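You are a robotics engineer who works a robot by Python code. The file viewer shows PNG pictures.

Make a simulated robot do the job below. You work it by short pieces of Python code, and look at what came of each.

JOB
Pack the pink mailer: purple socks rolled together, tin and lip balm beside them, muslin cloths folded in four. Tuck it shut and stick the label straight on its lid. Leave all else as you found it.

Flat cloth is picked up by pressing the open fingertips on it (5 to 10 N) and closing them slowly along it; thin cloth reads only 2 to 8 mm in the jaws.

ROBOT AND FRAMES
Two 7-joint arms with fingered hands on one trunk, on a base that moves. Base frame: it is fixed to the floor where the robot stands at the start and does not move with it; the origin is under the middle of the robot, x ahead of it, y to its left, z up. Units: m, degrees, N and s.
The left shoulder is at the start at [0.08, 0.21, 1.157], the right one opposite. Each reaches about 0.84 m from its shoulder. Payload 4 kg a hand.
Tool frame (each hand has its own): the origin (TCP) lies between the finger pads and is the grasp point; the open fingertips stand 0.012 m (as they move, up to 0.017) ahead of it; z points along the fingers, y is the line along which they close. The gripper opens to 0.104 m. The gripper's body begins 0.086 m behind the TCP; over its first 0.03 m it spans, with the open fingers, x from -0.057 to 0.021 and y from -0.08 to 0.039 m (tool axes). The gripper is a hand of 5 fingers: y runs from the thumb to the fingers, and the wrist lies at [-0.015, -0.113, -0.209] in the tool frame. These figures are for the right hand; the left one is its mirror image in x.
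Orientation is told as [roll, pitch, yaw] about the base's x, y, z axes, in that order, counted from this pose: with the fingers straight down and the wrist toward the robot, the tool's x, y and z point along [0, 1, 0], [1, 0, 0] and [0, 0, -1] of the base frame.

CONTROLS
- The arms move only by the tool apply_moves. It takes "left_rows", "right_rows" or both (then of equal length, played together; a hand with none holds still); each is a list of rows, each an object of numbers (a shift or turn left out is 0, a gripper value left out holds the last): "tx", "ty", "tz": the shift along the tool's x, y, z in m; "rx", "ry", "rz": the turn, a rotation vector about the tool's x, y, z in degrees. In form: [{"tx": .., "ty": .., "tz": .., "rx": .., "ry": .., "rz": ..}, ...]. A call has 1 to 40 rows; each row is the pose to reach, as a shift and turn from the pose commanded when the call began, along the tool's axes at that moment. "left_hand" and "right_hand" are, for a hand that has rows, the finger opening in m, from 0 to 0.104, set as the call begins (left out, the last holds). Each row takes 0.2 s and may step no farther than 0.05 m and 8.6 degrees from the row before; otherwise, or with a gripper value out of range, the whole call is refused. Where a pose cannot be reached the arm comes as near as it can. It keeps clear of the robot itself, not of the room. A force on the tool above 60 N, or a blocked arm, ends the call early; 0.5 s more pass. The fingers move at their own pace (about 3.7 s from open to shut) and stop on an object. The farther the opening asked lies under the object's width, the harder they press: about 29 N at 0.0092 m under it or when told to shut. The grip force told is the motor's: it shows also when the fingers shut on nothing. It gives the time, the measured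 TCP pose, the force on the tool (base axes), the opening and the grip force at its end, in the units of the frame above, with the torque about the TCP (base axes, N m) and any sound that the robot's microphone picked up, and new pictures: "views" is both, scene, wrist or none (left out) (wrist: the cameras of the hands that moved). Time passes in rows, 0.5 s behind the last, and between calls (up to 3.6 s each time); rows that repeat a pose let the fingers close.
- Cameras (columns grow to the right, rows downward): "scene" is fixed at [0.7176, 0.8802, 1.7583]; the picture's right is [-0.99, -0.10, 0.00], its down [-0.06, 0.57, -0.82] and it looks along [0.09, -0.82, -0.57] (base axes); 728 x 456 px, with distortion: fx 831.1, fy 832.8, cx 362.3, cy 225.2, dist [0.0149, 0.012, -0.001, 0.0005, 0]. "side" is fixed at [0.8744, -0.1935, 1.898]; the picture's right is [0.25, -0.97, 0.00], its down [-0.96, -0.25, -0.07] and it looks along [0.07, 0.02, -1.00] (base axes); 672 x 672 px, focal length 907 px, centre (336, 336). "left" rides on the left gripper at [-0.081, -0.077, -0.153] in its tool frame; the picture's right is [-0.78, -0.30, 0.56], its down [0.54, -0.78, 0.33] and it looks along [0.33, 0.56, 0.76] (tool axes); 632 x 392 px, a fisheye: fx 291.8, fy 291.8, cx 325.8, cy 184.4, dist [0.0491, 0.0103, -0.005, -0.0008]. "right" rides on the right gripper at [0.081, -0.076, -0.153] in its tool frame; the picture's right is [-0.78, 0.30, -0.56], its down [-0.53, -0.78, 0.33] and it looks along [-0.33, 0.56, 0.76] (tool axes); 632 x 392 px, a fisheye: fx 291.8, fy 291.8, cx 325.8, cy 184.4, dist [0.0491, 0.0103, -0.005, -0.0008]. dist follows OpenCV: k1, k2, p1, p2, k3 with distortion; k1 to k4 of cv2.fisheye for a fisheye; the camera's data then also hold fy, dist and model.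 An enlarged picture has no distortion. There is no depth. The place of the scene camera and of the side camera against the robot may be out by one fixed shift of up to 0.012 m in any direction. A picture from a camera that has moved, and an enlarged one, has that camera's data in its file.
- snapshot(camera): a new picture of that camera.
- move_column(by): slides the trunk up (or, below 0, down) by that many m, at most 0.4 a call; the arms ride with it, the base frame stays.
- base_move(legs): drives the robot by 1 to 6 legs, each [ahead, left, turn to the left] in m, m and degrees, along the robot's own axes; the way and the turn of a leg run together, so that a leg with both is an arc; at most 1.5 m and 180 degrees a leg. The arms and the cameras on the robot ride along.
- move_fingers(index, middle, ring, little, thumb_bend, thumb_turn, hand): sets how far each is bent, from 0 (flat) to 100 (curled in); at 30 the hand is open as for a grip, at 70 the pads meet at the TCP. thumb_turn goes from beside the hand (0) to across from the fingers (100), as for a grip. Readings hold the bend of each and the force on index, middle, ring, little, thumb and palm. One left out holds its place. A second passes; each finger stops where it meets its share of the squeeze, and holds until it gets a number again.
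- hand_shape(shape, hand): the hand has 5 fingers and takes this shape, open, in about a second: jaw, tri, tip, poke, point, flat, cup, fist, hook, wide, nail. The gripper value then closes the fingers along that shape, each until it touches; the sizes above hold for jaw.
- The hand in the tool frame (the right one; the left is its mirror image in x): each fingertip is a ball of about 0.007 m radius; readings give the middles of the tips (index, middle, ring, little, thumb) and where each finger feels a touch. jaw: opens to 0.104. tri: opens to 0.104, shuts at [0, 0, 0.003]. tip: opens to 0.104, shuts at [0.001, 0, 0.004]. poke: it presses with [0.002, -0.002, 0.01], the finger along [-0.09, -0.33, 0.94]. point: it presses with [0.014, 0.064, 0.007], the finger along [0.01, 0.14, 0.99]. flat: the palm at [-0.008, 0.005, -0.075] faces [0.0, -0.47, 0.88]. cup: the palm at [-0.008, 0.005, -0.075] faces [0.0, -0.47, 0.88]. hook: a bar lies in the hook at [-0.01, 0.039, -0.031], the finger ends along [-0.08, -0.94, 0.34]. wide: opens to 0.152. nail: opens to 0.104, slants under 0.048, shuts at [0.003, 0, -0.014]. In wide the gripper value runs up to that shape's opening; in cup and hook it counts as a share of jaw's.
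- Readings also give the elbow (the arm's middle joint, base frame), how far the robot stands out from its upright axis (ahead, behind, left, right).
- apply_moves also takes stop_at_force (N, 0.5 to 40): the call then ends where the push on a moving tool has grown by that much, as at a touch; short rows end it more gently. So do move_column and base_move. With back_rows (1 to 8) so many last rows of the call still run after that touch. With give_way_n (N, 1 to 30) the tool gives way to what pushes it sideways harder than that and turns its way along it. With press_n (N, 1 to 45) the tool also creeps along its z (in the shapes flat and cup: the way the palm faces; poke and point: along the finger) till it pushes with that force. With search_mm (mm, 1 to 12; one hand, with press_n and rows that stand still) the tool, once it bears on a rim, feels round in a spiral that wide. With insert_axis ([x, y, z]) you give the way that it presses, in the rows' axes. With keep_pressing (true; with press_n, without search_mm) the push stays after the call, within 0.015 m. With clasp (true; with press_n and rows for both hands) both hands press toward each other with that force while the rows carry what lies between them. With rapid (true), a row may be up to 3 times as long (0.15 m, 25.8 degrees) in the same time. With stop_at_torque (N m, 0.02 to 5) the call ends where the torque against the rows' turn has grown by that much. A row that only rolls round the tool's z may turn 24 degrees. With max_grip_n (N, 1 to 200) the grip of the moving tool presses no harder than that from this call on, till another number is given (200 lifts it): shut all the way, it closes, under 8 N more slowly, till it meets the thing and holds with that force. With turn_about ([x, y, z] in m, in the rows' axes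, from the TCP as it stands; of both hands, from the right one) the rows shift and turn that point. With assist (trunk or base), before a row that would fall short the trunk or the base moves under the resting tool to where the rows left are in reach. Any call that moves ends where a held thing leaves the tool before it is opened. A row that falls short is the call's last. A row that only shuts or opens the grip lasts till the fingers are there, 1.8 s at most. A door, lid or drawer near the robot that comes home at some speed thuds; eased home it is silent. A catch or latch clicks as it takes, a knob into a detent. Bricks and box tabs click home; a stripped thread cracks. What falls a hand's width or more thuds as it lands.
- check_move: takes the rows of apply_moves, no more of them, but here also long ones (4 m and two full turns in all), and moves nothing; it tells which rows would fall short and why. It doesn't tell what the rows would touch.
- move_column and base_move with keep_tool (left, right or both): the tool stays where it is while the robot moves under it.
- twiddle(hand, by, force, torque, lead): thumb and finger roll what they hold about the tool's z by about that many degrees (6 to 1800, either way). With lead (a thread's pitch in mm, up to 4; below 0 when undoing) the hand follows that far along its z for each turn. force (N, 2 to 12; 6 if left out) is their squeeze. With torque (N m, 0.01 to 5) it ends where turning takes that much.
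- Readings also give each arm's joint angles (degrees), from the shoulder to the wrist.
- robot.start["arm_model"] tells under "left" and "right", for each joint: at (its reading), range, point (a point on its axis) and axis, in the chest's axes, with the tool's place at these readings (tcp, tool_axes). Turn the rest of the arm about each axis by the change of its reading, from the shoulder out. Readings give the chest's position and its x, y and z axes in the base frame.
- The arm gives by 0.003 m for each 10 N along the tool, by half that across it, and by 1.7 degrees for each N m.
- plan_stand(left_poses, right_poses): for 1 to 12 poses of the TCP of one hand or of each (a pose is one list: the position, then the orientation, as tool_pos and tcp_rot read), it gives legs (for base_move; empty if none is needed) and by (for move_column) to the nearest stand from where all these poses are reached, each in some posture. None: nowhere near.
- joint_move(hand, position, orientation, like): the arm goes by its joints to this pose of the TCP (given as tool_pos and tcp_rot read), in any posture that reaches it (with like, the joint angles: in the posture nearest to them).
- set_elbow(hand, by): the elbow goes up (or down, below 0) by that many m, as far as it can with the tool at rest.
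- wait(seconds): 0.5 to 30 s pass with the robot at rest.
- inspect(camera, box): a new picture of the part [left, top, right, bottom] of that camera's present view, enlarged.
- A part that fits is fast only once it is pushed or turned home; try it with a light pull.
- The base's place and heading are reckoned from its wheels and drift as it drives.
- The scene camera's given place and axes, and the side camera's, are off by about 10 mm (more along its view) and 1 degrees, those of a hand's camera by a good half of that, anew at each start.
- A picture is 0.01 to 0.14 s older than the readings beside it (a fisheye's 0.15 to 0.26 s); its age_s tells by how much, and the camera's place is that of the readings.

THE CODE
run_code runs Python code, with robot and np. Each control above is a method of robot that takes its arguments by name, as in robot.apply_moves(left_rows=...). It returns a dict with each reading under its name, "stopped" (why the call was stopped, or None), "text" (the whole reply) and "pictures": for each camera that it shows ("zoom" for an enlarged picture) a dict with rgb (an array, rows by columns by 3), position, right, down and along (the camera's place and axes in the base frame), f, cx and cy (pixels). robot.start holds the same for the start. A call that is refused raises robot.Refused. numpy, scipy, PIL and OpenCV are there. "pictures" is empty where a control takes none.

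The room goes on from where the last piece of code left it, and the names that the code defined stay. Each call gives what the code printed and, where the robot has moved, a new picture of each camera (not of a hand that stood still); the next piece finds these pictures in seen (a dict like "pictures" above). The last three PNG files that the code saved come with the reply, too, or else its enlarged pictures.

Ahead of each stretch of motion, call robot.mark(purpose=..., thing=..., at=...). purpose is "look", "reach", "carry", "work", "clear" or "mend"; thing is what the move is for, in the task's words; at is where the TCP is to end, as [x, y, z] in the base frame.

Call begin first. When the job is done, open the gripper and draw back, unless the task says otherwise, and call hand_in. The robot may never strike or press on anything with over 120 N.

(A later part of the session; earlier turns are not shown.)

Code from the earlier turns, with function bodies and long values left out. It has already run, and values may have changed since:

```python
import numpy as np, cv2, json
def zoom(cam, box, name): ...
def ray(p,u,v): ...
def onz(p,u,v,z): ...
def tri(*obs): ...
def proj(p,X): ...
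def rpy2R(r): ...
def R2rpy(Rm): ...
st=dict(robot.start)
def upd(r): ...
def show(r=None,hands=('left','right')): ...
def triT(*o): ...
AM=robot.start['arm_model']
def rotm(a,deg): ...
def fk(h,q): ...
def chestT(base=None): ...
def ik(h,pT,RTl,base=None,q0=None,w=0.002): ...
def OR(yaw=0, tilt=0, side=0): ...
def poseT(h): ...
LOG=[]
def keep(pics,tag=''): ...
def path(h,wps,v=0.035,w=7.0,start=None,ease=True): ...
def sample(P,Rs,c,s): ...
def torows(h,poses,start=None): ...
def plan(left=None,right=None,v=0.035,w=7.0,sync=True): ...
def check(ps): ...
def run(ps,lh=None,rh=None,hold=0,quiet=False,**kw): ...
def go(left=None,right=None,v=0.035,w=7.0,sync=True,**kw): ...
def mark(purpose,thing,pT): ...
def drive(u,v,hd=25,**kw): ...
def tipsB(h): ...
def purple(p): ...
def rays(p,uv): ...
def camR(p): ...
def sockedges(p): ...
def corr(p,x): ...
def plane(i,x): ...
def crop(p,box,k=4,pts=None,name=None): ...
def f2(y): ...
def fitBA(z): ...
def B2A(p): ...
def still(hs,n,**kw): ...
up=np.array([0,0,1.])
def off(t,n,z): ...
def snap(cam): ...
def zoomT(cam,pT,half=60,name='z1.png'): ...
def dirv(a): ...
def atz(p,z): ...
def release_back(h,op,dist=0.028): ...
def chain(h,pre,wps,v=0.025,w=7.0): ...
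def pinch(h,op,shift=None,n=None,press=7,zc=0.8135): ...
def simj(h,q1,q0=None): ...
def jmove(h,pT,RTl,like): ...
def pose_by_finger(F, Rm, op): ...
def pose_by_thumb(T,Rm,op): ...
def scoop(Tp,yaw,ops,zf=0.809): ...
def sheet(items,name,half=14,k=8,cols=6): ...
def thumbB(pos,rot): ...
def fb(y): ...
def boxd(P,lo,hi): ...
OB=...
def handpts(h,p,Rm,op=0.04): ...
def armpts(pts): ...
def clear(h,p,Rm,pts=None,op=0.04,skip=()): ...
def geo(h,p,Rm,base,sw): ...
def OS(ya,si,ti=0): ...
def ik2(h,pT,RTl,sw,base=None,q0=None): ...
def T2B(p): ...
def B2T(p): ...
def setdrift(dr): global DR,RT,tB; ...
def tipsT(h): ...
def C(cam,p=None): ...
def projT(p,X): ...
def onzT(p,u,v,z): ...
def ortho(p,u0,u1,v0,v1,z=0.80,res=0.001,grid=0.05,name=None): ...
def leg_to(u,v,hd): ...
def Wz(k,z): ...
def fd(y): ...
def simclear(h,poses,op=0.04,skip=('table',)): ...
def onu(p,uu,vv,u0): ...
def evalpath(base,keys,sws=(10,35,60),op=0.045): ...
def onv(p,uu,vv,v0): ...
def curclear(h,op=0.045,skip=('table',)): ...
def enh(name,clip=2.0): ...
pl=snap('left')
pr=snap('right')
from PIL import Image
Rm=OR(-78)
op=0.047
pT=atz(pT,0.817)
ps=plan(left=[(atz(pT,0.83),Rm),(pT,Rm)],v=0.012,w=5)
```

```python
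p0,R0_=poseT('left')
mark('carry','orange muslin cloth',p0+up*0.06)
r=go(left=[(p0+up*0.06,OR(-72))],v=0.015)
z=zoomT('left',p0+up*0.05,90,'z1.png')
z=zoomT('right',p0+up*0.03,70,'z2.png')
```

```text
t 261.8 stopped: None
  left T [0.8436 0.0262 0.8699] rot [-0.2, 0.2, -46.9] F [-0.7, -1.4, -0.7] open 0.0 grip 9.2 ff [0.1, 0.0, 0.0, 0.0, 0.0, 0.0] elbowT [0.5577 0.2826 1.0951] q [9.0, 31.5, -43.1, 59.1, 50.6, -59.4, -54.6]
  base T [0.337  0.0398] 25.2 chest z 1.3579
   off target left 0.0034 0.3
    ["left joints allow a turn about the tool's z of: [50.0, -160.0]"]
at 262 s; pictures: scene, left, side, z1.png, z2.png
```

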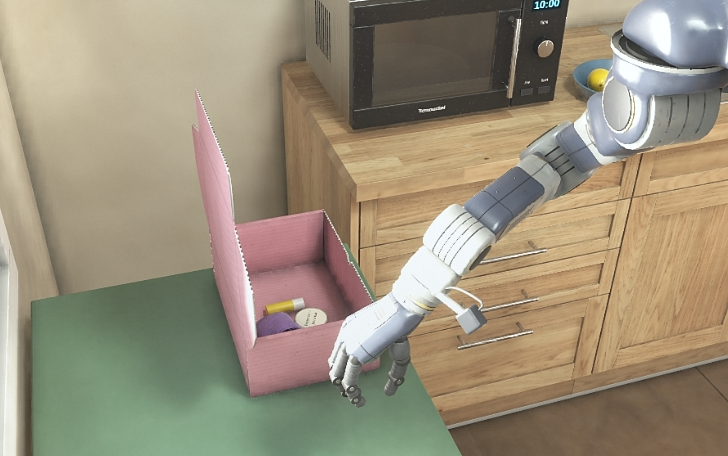

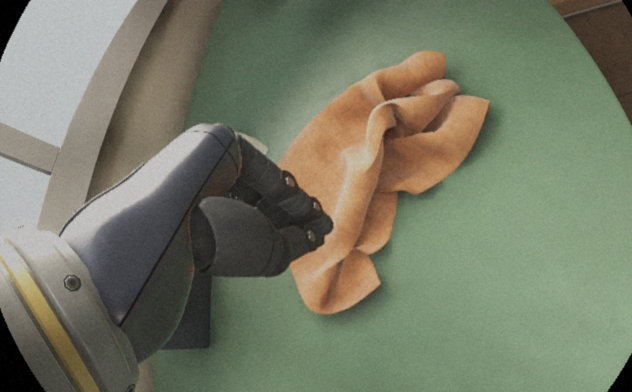

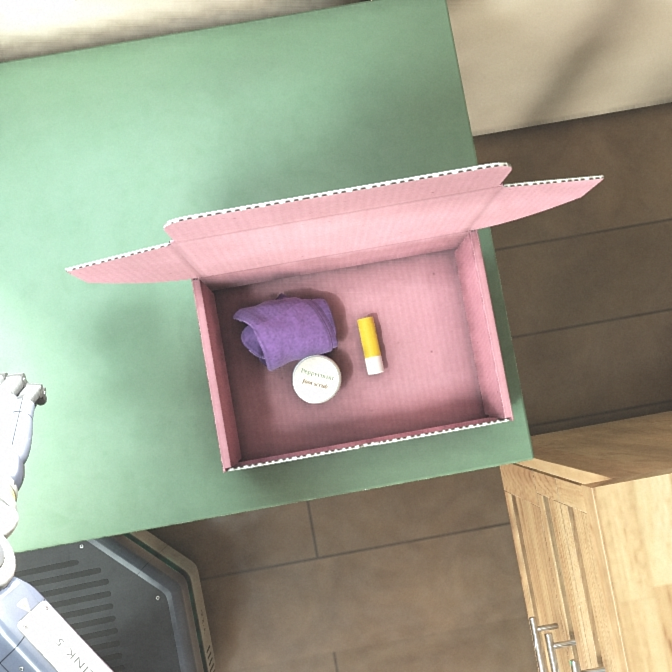

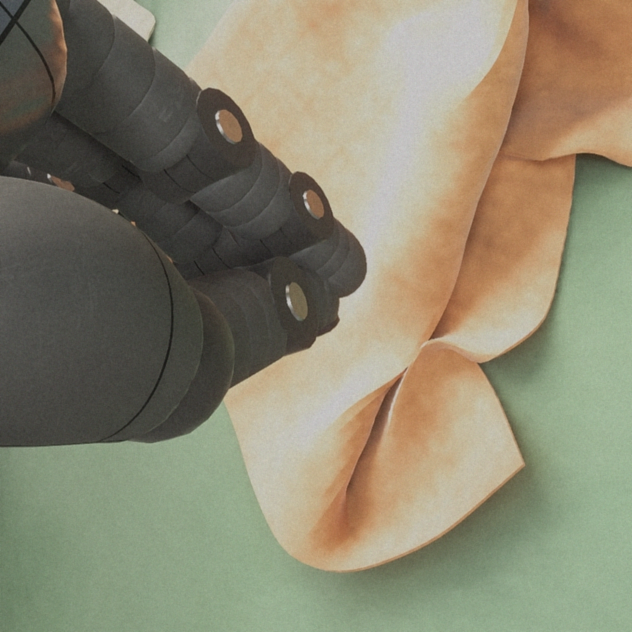

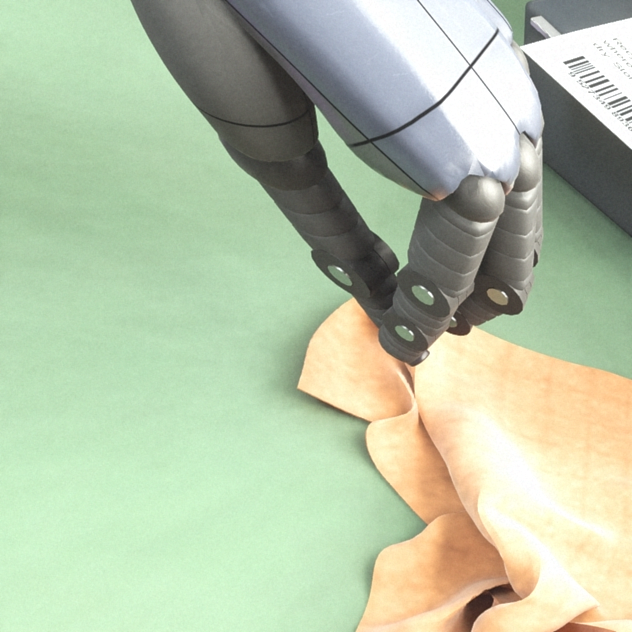

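```python
print(type(LOG),len(LOG)); 
print(LOG[-2].keys() if isinstance(LOG[-2],dict) else LOG[-2])
print(r['text'])
```

```text
<class 'list'> 105
dict_keys(['cam', 'p', 'tag', 'clock', 'base', 'pose'])
clock: 261.8
left_tool_pos: [0.7487, 0.3735, 0.8699]
left_tcp_rot: [-0.2, 0.2, -46.9]
left_wrist_force: [-0.7, -1.4, -0.7]
left_ft_torque: [0.2, -0.22, -0.07]
left_opening: 0.0
left_finger_force: 9.2
left_shape: jaw
left_bend: [69.0, 72.0, 71.0, 71.0, 70.0, 100.0]
left_finger forces: [0.1, 0.0, 0.0, 0.0, 0.0, 0.0]
left_fingertips: [[-0.0073, 0.0055, 0.0054], [0.0118, 0.0007, 0.0029], [0.0279, 0.0035, -0.0002], [0.042, 0.0066, -0.0126], [0.0, 0.0008, 0.0008]]
left_joint angles: [9.0, 31.5, -43.1, 59.1, 50.6, -59.4, -54.6]
left_elbow: [0.381, 0.484, 1.0951]
right_tool_pos: [0.7592, 0.1187, 0.97]
right_tcp_rot: [-0.2, 0.2, 25.1]
right_wrist_force: [-0.1, -0.5, -1.5]
right_ft_torque: [0.09, -0.03, -0.18]
right_opening: 0.0272
right_finger_force: 0.1
right_shape: jaw
right_bend: [59.0, 59.0, 59.0, 60.0, 60.0, 100.0]
right_finger forces: [0.0, 0.1, 0.0, 0.1, 0.0, 0.0]
right_fingertips: [[0.0056, 0.021, 0.0039], [-0.011, 0.0211, 0.0042], [-0.0274, 0.0223, 0.0004], [-0.0414, 0.0234, -0.0126], [0.0004, -0.0221, 0.0032]]
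right_joint angles: [94.5, 45.5, -115.8, 116.7, 18.5, -61.6, 37.2]
right_elbow: [0.51, -0.201, 1.154]
left joints allow a turn about the tool's z of: [50.0, -160.0]
trunk travel left (down, up): [-0.733, 0.107]
robot x, y, heading: [0.2845, 0.1704, 25.2]
stands out: [0.57, 0.27, 0.32, 0.51]
chest position: [0.2893, 0.1675, 1.3579]
chest axes: [[0.9045, 0.4264, -0.002], [-0.4264, 0.9045, 0.0008], [0.0021, 0.0002, 1.0]]
at 262 s; pictures: none, as the robot has not moved
```

```python
zl=zoomT('left',np.array([0.85,0.0,0.81]),100,'z1.png')
zr=zoomT('right',np.array([0.85,0.0,0.81]),60,'z2.png')
a=ortho(zl,0.78,0.96,-0.08,0.10,z=0.81,res=0.0003,grid=0.02)
b=ortho(zr,0.78,0.96,-0.08,0.10,z=0.81,res=0.0003,grid=0.02)
Image.fromarray(np.hstack([a,b])).save('o.png')
```

```text
at 262 s; pictures: z1.png, z2.png, o.png
```

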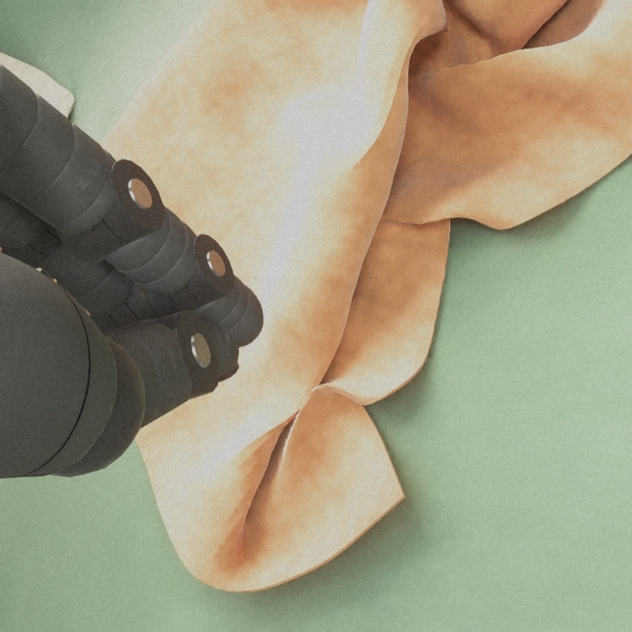

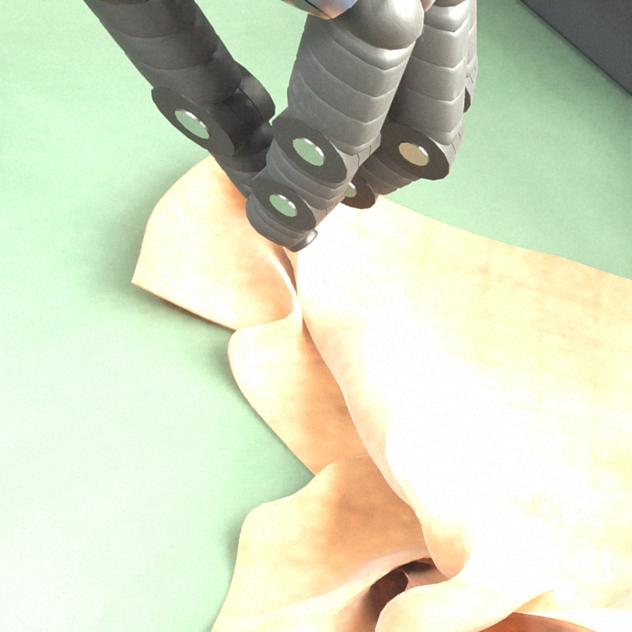

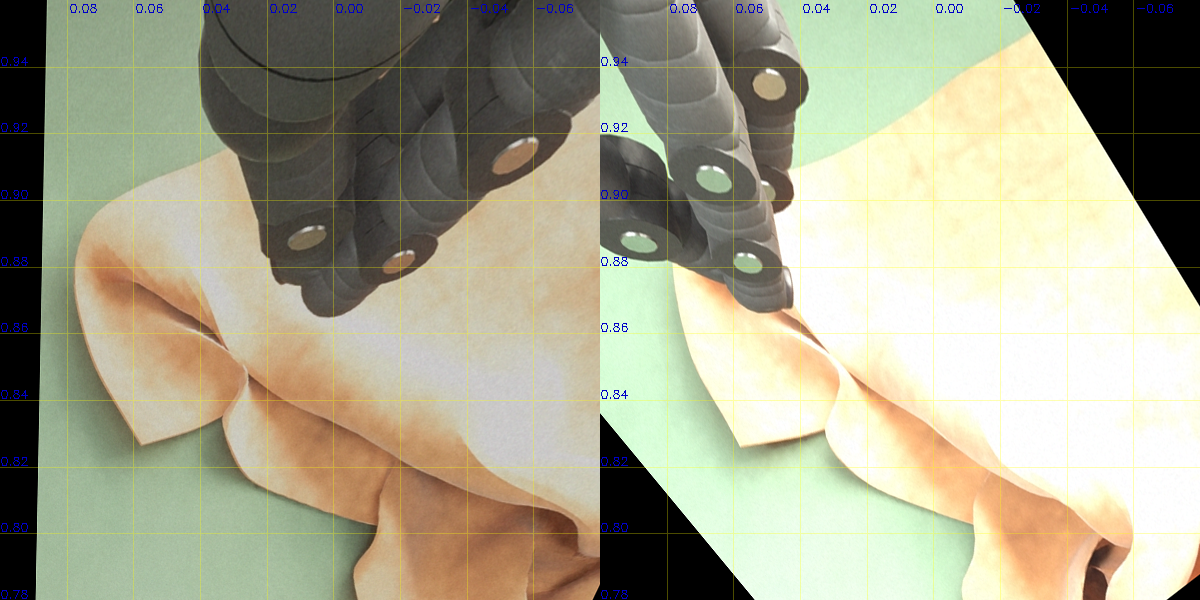

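```python
Rm=OR(-52,2.5); op=0.07
pT,_=pose_by_thumb(np.array([0.846,0.056,0.81]),Rm,op); pT=atz(pT,0.818)
print(pT)
mark('mend','orange muslin cloth',atz(pT,0.812))
ps=plan(left=[(atz(pT,0.85),Rm),(pT,Rm)],v=0.008,w=4)
print(len(ps['left']),check(ps))
r=run(ps,lh=op)
r=run({'left':[(atz(pT,0.815),Rm)]},hold=3,press_n=8)
print(st['left_ft_torque'],st['left_fingertips'])
z=zoomT('left',pT,90,'z1.png')
```

```text
[0.8718 0.023  0.818 ]
11 every row is in reach
left fingertips at the last pose, as now bent (base frame): [[0.776, 0.373, 0.814], [0.782, 0.391, 0.816], [0.792, 0.405, 0.819], [0.8, 0.417, 0.831], [0.776, 0.383, 0.818]]
t 264.5 stopped: None
  left T [0.8715 0.0224 0.8181] rot [0.2, -2.4, -27.0] F [-0.3, -0.6, 0.3] open 0.0686 grip 0.1 ff [0.0, 0.0, 0.0, 0.1, 0.0, 0.1] elbowT [0.5474 0.2675 1.088 ] q [3.7, 28.8, -39.8, 50.3, 43.3, -39.9, -39.3]
  base T [0.337  0.0398] 25.2 chest z 1.3579
    ["left joints allow a turn about the tool's z of: [50.0, -120.0]"]
t 265.7 stopped: None
  left T [0.8734 0.0223 0.8133] rot [-0.1, -2.1, -26.7] F [-1.6, -1.4, 8.9] open 0.0714 grip 0.1 ff [0.0, 0.1, 0.0, 0.0, 0.0, 0.1] elbowT [0.5519 0.2654 1.09  ] q [2.8, 29.7, -39.5, 48.0, 44.5, -39.1, -40.0]
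  base T [0.337  0.0398] 25.2 chest z 1.358
    ["left joints allow a turn about the tool's z of: [40.0, -110.0]"]
[0.33, 0.37, 0.14] [[-0.0057, 0.042, 0.0037], [0.0115, 0.0418, 0.0025], [0.0276, 0.042, 0.0002], [0.0421, 0.0413, -0.0119], [-0.0012, -0.0437, 0.0027]]
at 266 s; pictures: scene, left, side, z1.png
```

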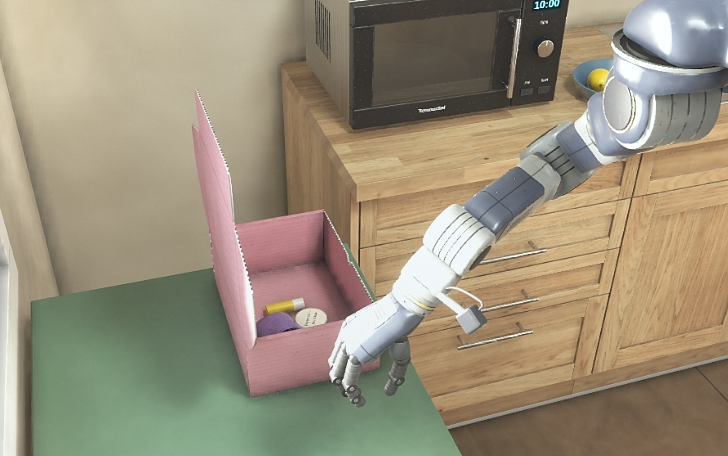

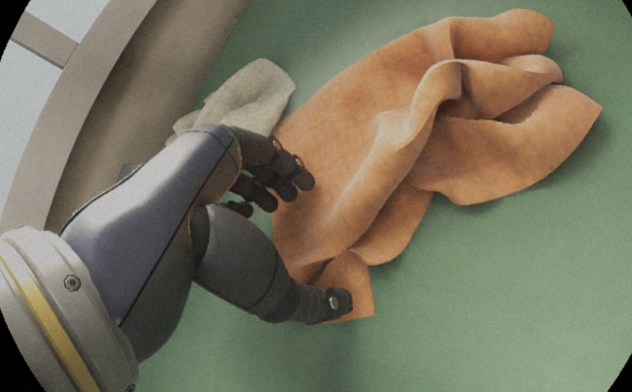

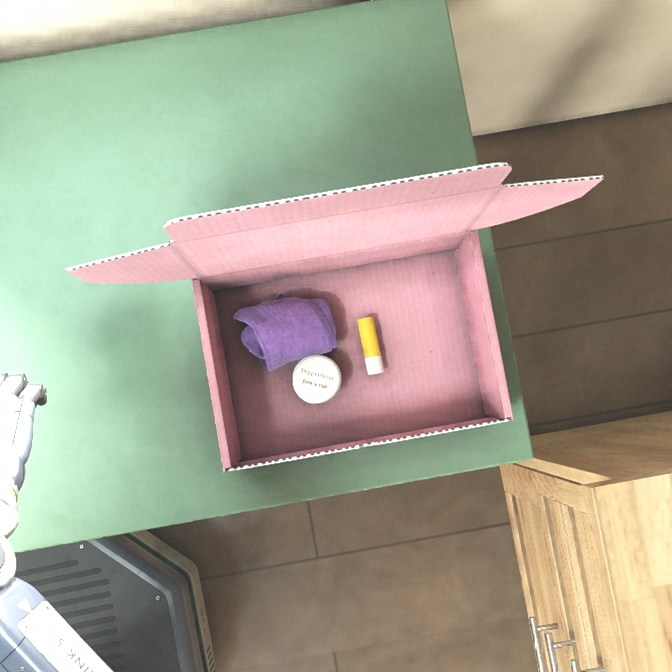

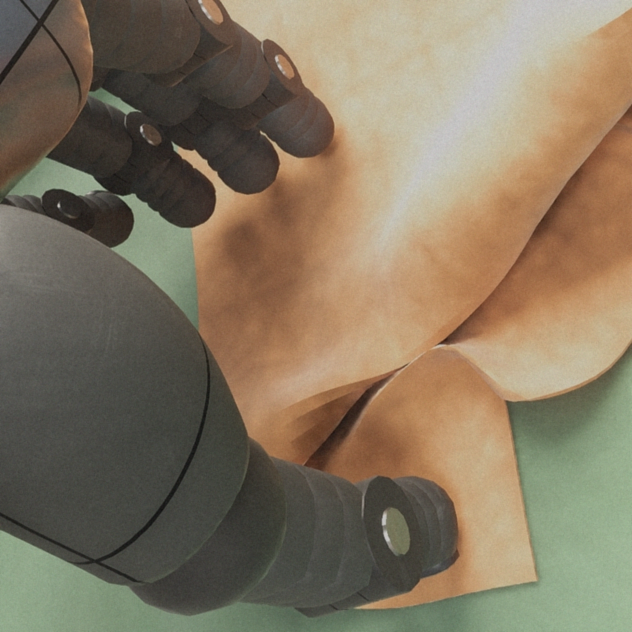

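```python
r=still(('left',),15,lh=0.0,press_n=7,max_grip_n=14)
print(st['left_ft_torque'],st['left_fingertips'],st['left_bend'])
p0=poseT('left')[0]
z=zoomT('left',p0,60,'z1.png')
z=zoomT('right',p0,45,'z2.png')
```

```text
t 272.4 stopped: None
  left T [0.8733 0.0226 0.8135] rot [-0.1, -2.6, -26.8] F [-1.6, -1.4, 6.7] open 0.0 grip 14.2 ff [0.1, 0.1, 0.1, 0.0, 0.0, 0.0] elbowT [0.5501 0.2663 1.089 ] q [3.0, 29.4, -39.4, 48.2, 45.1, -38.8, -40.8]
  base T [0.337  0.0398] 25.2 chest z 1.358
    ["left joints allow a turn about the tool's z of: [40.0, -110.0]"]
[0.22, -0.01, 0.07] [[-0.0068, 0.0026, 0.0041], [0.0107, 0.0006, 0.0038], [0.0271, -0.0004, 0.0003], [0.0427, 0.0313, -0.0119], [-0.0005, -0.0127, 0.0029]] [71.0, 71.0, 72.0, 54.0, 67.0, 100.0]
at 272 s; pictures: scene, left, side, z1.png, z2.png
```

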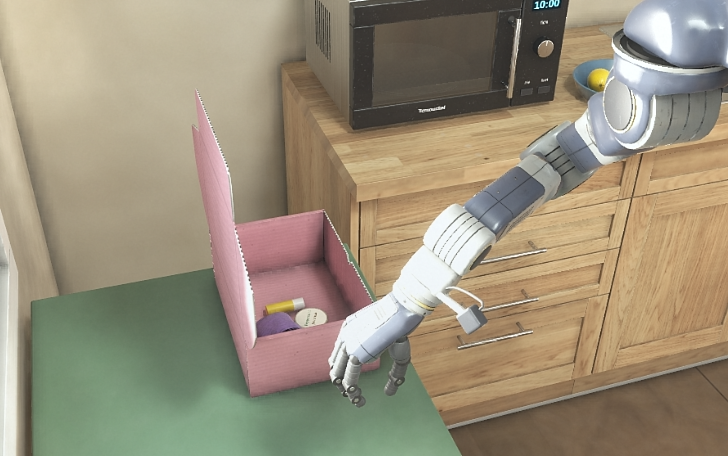

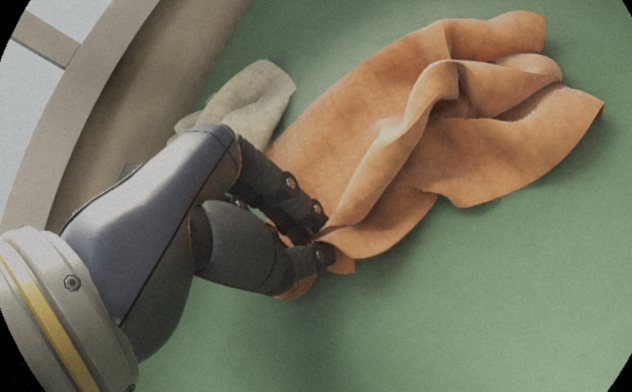

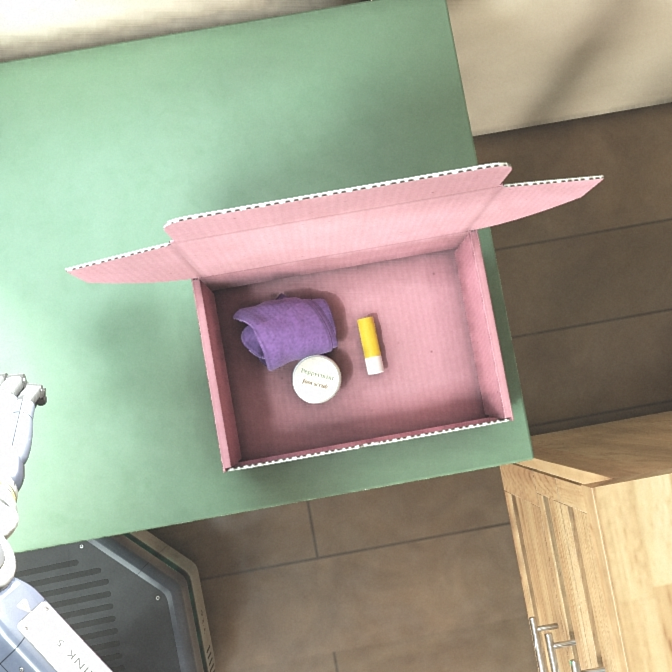

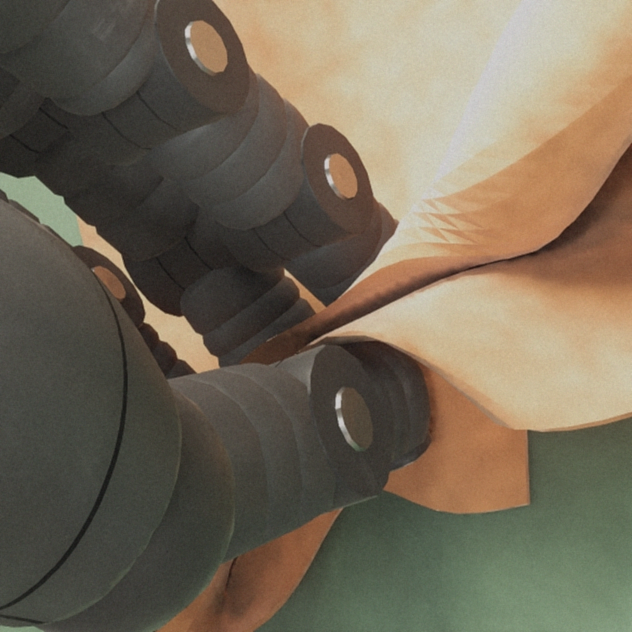

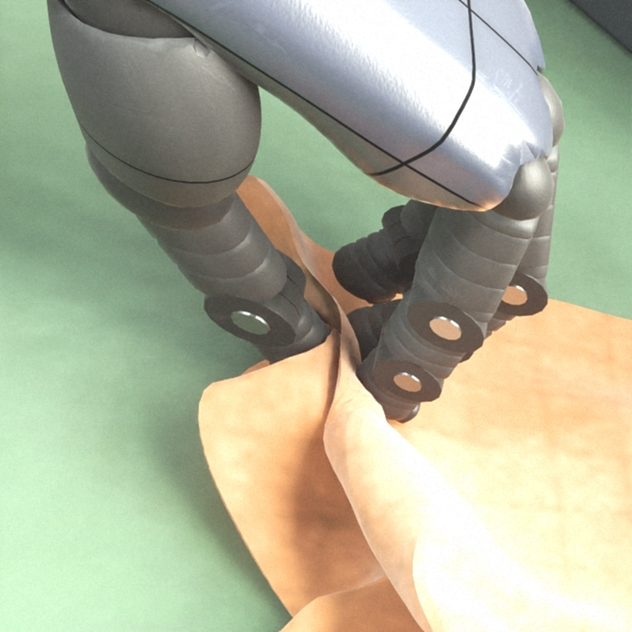

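```python
p0,R0_=poseT('left')
Lh=np.array([0.80,0.10,1.17]); RLh=OR(-52,35)
mark('carry','orange muslin cloth',Lh)
full=plan(left=[(p0+up*0.04,R0_),(p0+np.array([-0.01,0.01,0.12]),OR(-52,8)),(Lh,RLh)],v=0.022)
print(len(full['left']),check(full))
r=run({'left':full['left'][:5]},quiet=False)
print(st['left_fingertips'])
z=zoomT('right',poseT('left')[0]-up*0.03,90,'z2.png')
```

```text
19 every row is in reach
left fingertips at the last pose, as now bent (base frame): [[0.677, 0.414, 1.164], [0.684, 0.429, 1.164], [0.688, 0.446, 1.166], [0.713, 0.452, 1.194], [0.669, 0.425, 1.156]]
t 274.0 stopped: None
  left T [0.8659 0.0297 0.9023] rot [0.0, -5.8, -26.8] F [-0.4, -0.6, 0.4] open 0.0 grip 14.3 ff [0.0, 0.0, 0.0, 0.0, 0.0, 0.0] elbowT [0.5238 0.2786 1.079 ] q [10.5, 24.7, -38.5, 70.5, 37.5, -52.7, -34.1]
  base T [0.337  0.0398] 25.2 chest z 1.3579
   off target left 0.0043 0.4
    ["left joints allow a turn about the tool's z of: [80.0, -160.0]"]
[[-0.0068, 0.0026, 0.0041], [0.0107, 0.0006, 0.0038], [0.0271, -0.0004, 0.0003], [0.0416, 0.025, -0.0115], [-0.0005, -0.0127, 0.0029]]
at 274 s; pictures: scene, left, side, z2.png
```

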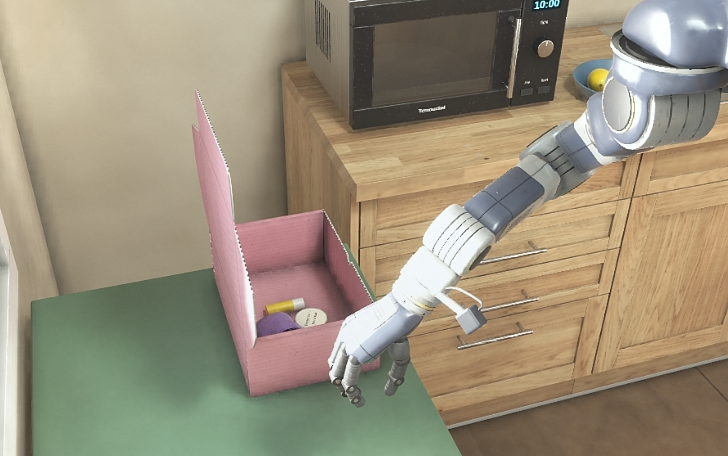

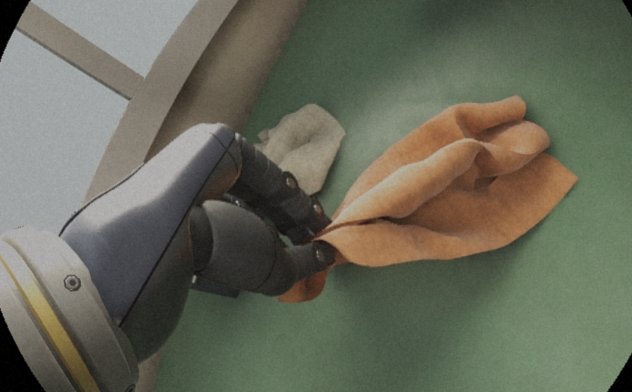

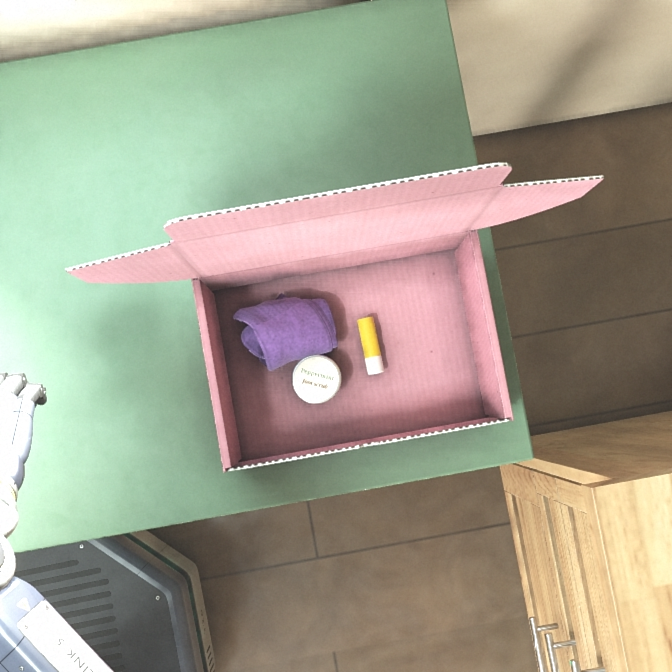

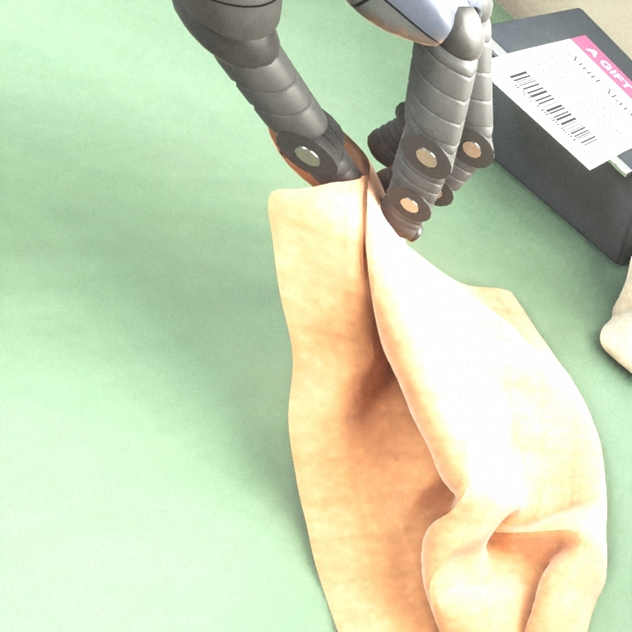

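```python
r=run({'left':full['left'][5:]})
pr=snap('right'); pl=snap('left')
zr=zoomT('right',np.array([0.80,0.10,0.96]),150,'z2.png')
```

```text
t 277.4 stopped: None
  left T [0.799  0.102  1.1696] rot [-0.2, -35.1, -26.8] F [-2.8, -0.2, -0.1] open 0.0 grip 14.2 ff [0.0, 0.1, 0.0, 0.0, 0.1, 0.0] elbowT [0.4651 0.283  1.064 ] q [29.7, 15.0, -25.0, 117.8, 59.1, -76.1, -37.6]
  base T [0.337  0.0398] 25.2 chest z 1.358
    ["left joints allow a turn about the tool's z of: [190.0, -100.0]"]
at 280 s; pictures: scene, left, side, z2.png
```

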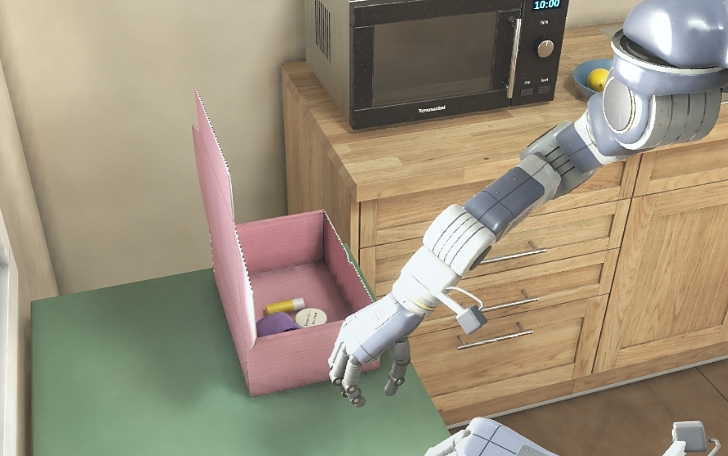

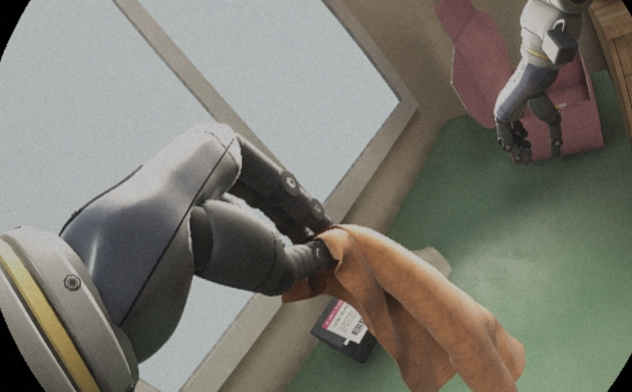

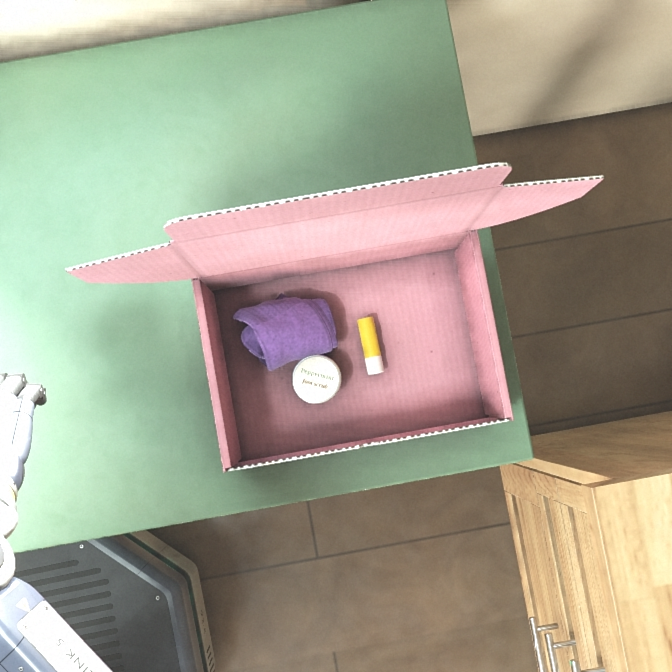

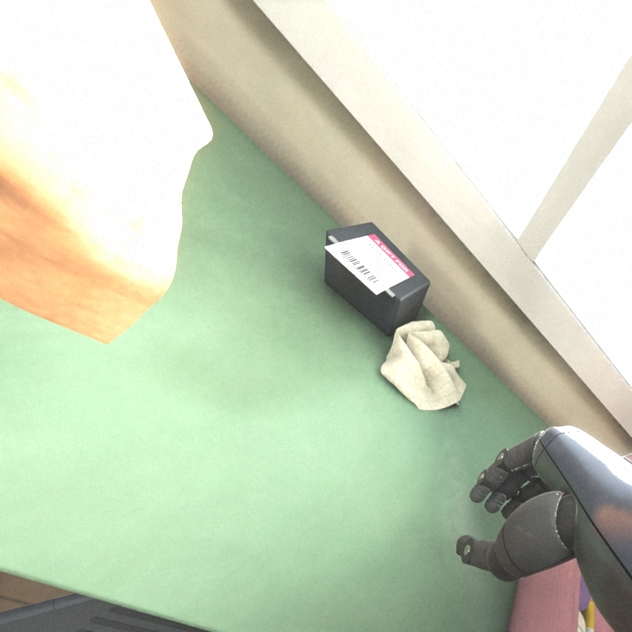

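```python
Image.fromarray(pr['rgb']).resize((1264,784),Image.BICUBIC).save('a_right.png')
zl=C('left',zoom('left',[290,170,560,392],'z1.png'))
for z_ in [1.17,1.1,1.0,0.9,0.8]:
    print(z_,projT(pr,np.array([0.80,0.10,z_])),projT(pl,np.array([0.80,0.10,z_])))
```

```text
1.17 [[ 109.7321 -294.1159]] [[314.6734 231.4544]]
1.1 [[  54.215  -215.7362]] [[374.1232 290.9307]]
1.0 [[ 29.4564 -85.2393]] [[430.6147 344.9943]]
0.9 [[35.9821 13.5003]] [[465.4912 377.2004]]
0.8 [[49.0884 78.3737]] [[488.3043 397.7708]]
at 280 s; pictures: a_right.png, z1.png
```

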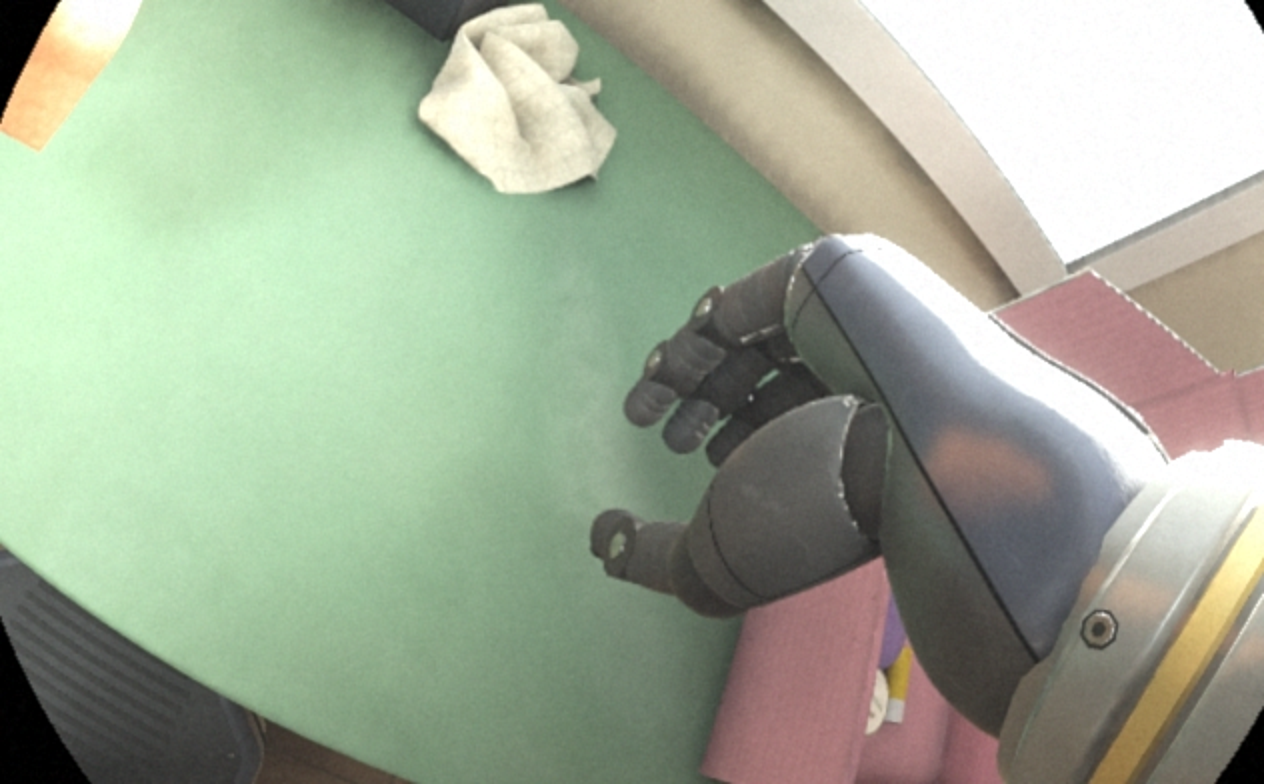

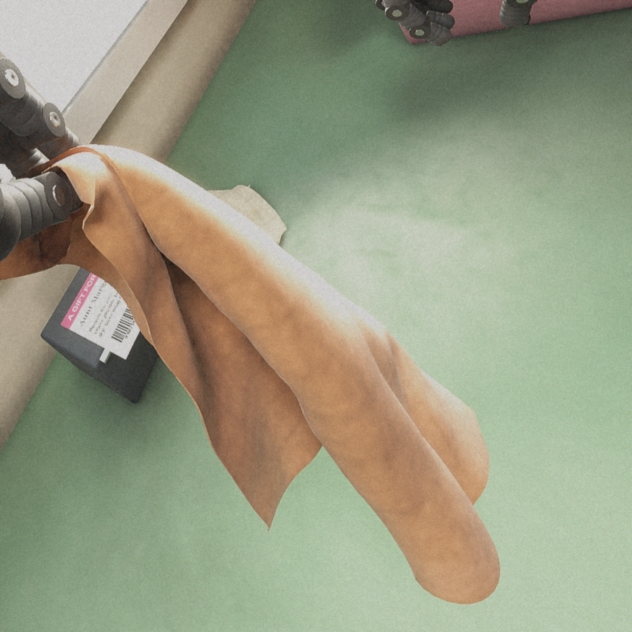

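```python
G=poseT('left')[0]
for z_ in [1.0,0.97,0.95,0.92,0.9,0.87]:
    X=onzT(zl,270,528,z_); print(z_,X,np.linalg.norm(X-G),projT(pr,X))
zr=C('right',zoom('right',[0,0,260,260],'z2.png'))
print(zr['f'],zr['cx'],zr['cy'])
```

```text
1.0 [0.7749 0.1554 1.    ] 0.17941037635446472 [[-27.1449 -89.112 ]]
0.97 [0.7915 0.1536 0.97  ] 0.20629681467755936 [[ -7.7595 -66.1661]]
0.95 [0.8025 0.1525 0.95  ] 0.22534288929617607 [[  4.7308 -52.0329]]
0.92 [0.819  0.1507 0.92  ] 0.255092632556521 [[ 22.313  -32.7752]]
0.9 [0.8301 0.1496 0.9   ] 0.27551464645652685 [[ 33.1406 -21.2201]]
0.87 [0.8466 0.1478 0.87  ] 0.3067958517746672 [[47.9958 -5.6847]]
246.2 527.9 527.9
at 280 s; pictures: z2.png
```

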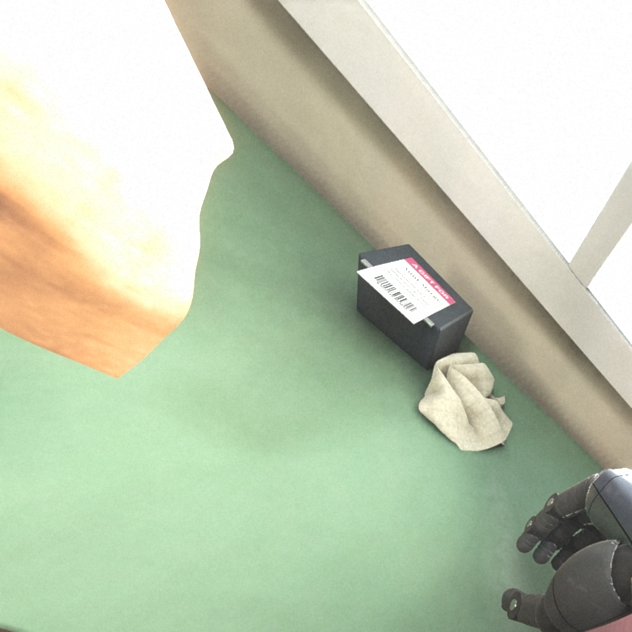

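```python
def OH(h,psi,down=0,roll=0):
    # fingers at heading psi, pitched down by 'down', index side up; roll about the fingers
    z=np.array([np.cos(np.radians(psi))*np.cos(np.radians(down)),np.sin(np.radians(psi))*np.cos(np.radians(down)),-np.sin(np.radians(down))])
    xu=up-z*(z@up); xu/=np.linalg.norm(xu)
    x=xu if h=='right' else -xu
    y=np.cross(z,x)
    return rotm(z,roll)@np.stack([x,y,z],1)
Rr=OH('right',80,20)
pp=np.array([0.79,-0.10,0.98])
ps=plan(right=[(pp,Rr)],v=0.03,w=7.5)
print(len(ps['right']),check(ps))
print(ik2('right',pp,Rr,0)[:2], ik2('right',pp,Rr,30)[:2])
print(OB)
```

```text
11 every row is in reach
right fingertips at the last pose, as now bent (base frame): [[0.773, 0.247, 0.984], [0.775, 0.242, 0.968], [0.778, 0.233, 0.954], [0.783, 0.217, 0.944], [0.732, 0.233, 0.979]]
(array([ 105.    ,   32.3469, -118.7058,   87.1412,  117.3259,  -31.5506,
        -19.78  ]), np.float64(0.00034331953543344603)) (array([ 105.    ,   32.4757, -118.8536,   87.209 ,  117.5534,  -31.3764,
        -19.902 ]), np.float64(0.00013875201833515397))
{'lid': ((0.862, -0.737, 0.8), (0.872, -0.416, 1.13)), 'tuck': ((0.862, -0.722, 1.1), (0.874, -0.435, 1.197)), 'wingR': ((0.858, -0.83, 0.97), (0.868, -0.737, 1.125)), 'wingR2': ((0.858, -0.79, 0.93), (0.868, -0.737, 1.0)), 'wingL': ((0.862, -0.416, 0.97), (0.874, -0.325, 1.125)), 'wingL2': ((0.862, -0.416, 0.93), (0.874, -0.365, 1.0)), 'wallF': ((0.65, -0.733, 0.8), (0.66, -0.414, 0.92)), 'wallL': ((0.654, -0.428, 0.8), (0.868, -0.414, 0.92)), 'wallR': ((0.65, -0.738, 0.8), (0.865, -0.721, 0.92)), 'table': ((0.595, -0.775, 0.7), (1.22, 0.47, 0.8)), 'counter': ((-1, -1.4, 0), (0.568, -0.785, 0.915)), 'micro': ((0, -1.4, 0.9), (0.52, -0.97, 1.25)), 'wall': ((1.205, -2, 0), (2, 2, 3)), 'sill': ((1.15, -2, 0.98), (2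, 2, 3)), 'disp': ((1.04, 0.0, 0.8), (1.17, 0.125, 0.87))}
at 280 s; pictures: scene, side
```

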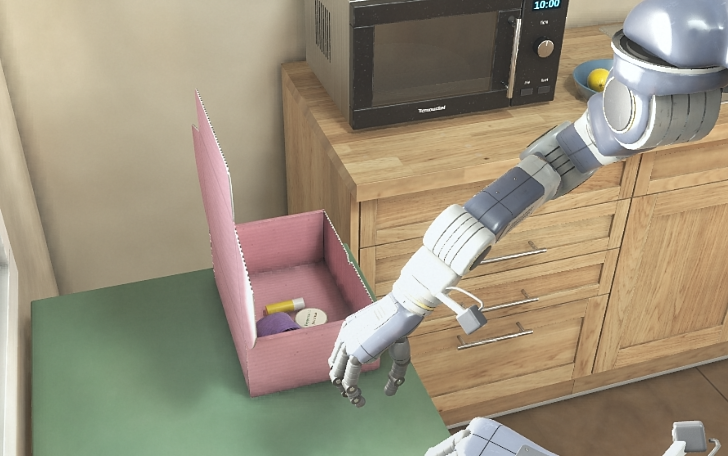

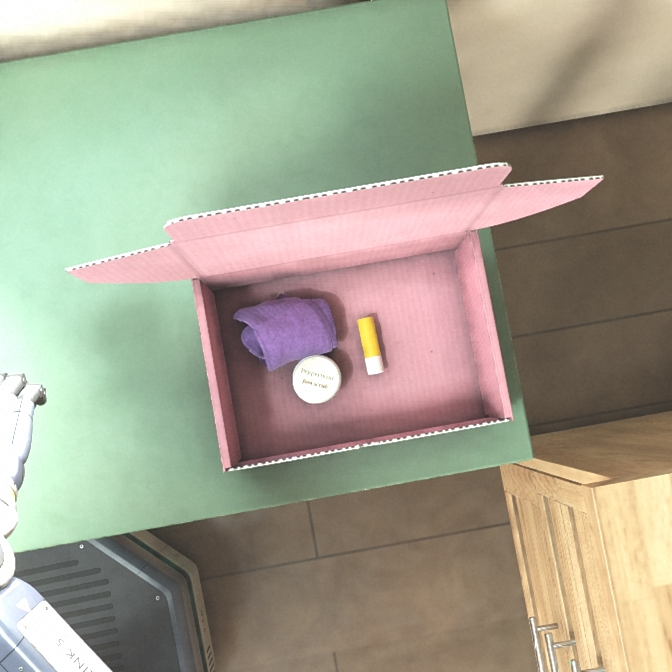

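```python
Rr=OH('right',75,20)
pp=np.array([0.82,-0.10,0.99])
ps=plan(right=[(pp,Rr)],v=0.03,w=7.5)
print(simclear('right',ps['right']),check(ps))
mark('reach','orange muslin cloth corner',pp)
r=run(ps,rh=0.05)
pr=snap('right')
zr=zoomT('right',np.array([0.81,0.08,0.99]),150,'z2.png')
```

```text
(0.096, 'wingL', 8) every row is in reach
right fingertips at the last pose, as now bent (base frame): [[0.801, 0.258, 0.994], [0.802, 0.252, 0.978], [0.805, 0.244, 0.964], [0.809, 0.228, 0.954], [0.759, 0.248, 0.989]]
t 282.4 stopped: None
  right T [ 0.8204 -0.1002  0.9892] rot [70.1, 0.1, 10.2] F [1.4, -4.5, 1.4] open 0.0477 grip 0.0 ff [0.1, 0.0, 0.0, 0.1, 0.0, 0.0] elbowT [ 0.3677 -0.3264  1.104 ] q [101.7, 30.5, -115.8, 88.3, 111.4, -25.2, -12.4]
  base T [0.337  0.0398] 25.2 chest z 1.3582
    ["right joints allow a turn about the tool's z of: [0.0, -140.0]"]
at 284 s; pictures: scene, right, side, z2.png
```

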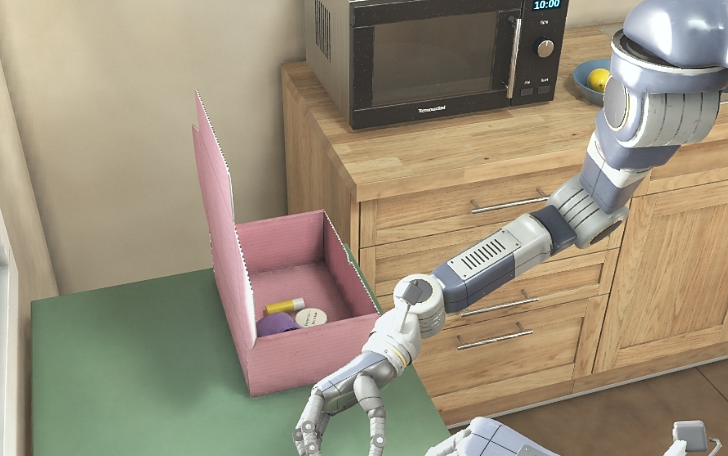

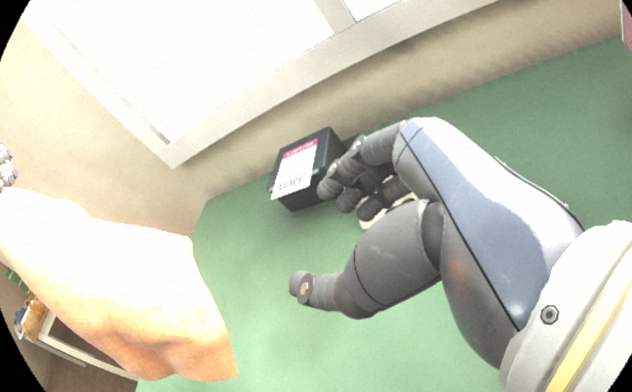

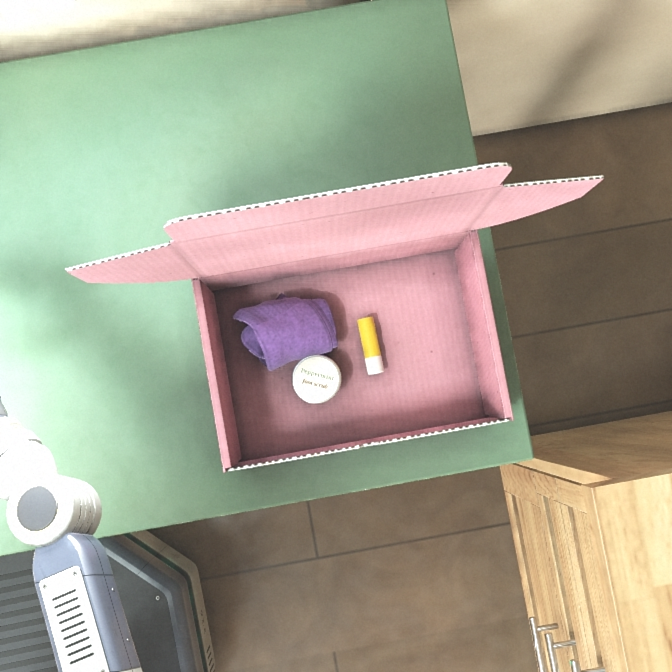

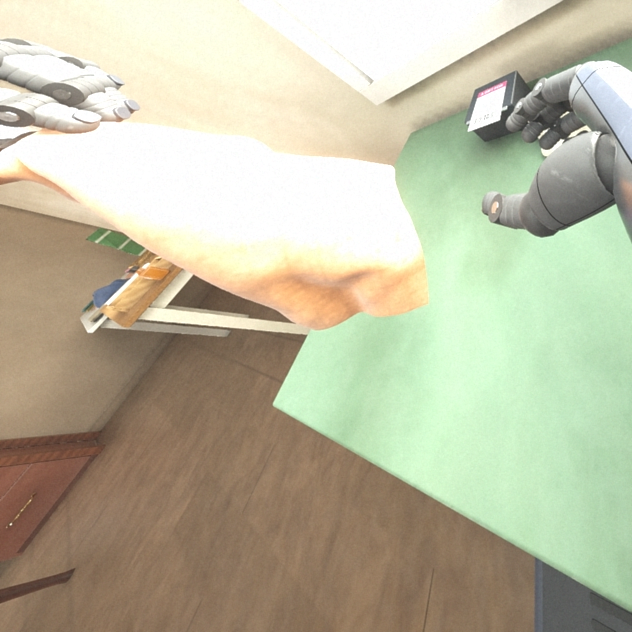

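```python
def vcam(p,tgt,f=700,W=640,H=640):
    # virtual upright pinhole at p's place, looking at table-frame point tgt
    pos=np.array(p['position']); a=T2B(np.array(tgt,float)).ravel()-pos; a/=np.linalg.norm(a)
    r_=np.cross(a,up); r_/=np.linalg.norm(r_); d_=np.cross(a,r_)
    U,V=np.meshgrid(np.arange(W),np.arange(H))
    D=a+((U.ravel()-W/2)/f)[:,None]*r_+((V.ravel()-H/2)/f)[:,None]*d_
    q=proj(p,pos+D).astype(np.float32); q[D@np.array(p['along'])<0.02]=-1
    im=cv2.remap(np.ascontiguousarray(p['rgb']),q[:,0].reshape(U.shape),q[:,1].reshape(U.shape),cv2.INTER_CUBIC)
    return dict(rgb=im,position=pos,right=r_,down=d_,along=a,f=f,cx=W/2,cy=H/2)
def gam(im,g=3.0): return (255*(im/255.0)**g).astype(np.uint8)
p_old=C('right',LOG[113]['p']) if False else None
print({k:(v if k!='rgb' else v.shape) for k,v in LOG[113]['p'].items()})
print({k:(v if k!='rgb' else v.shape) for k,v in zr.items()})
vr=vcam(zr,[0.82,0.07,1.0],f=520)
Image.fromarray(gam(vr['rgb'],3)).save('v1.png')
```

```text
{'position': array([0.6543, 0.1604, 1.1222]), 'right': array([ 0.5974, -0.5762,  0.5576]), 'down': array([-0.4787, -0.8143, -0.3284]), 'along': array([ 0.6434, -0.0707, -0.7623]), 'f': 291.8, 'cx': 325.8, 'cy': 184.4, 'fy': 291.8, 'dist': array([ 0.0491,  0.0103, -0.005 , -0.0008]), 'model': 'fisheye', 'age_s': 0.212, 'rgb': (392, 632, 3)}
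{'position': array([0.7256, 0.1203, 1.1134]), 'right': array([ 0.4319, -0.7308, -0.5286]), 'down': array([-0.7818, -0.0111, -0.6234]), 'along': array([ 0.4497,  0.6825, -0.5761]), 'f': 239.3, 'cx': 513.1, 'cy': 118.6, 'age_s': 0.197, 'rgb': (632, 632, 3)}
at 284 s; pictures: v1.png
```

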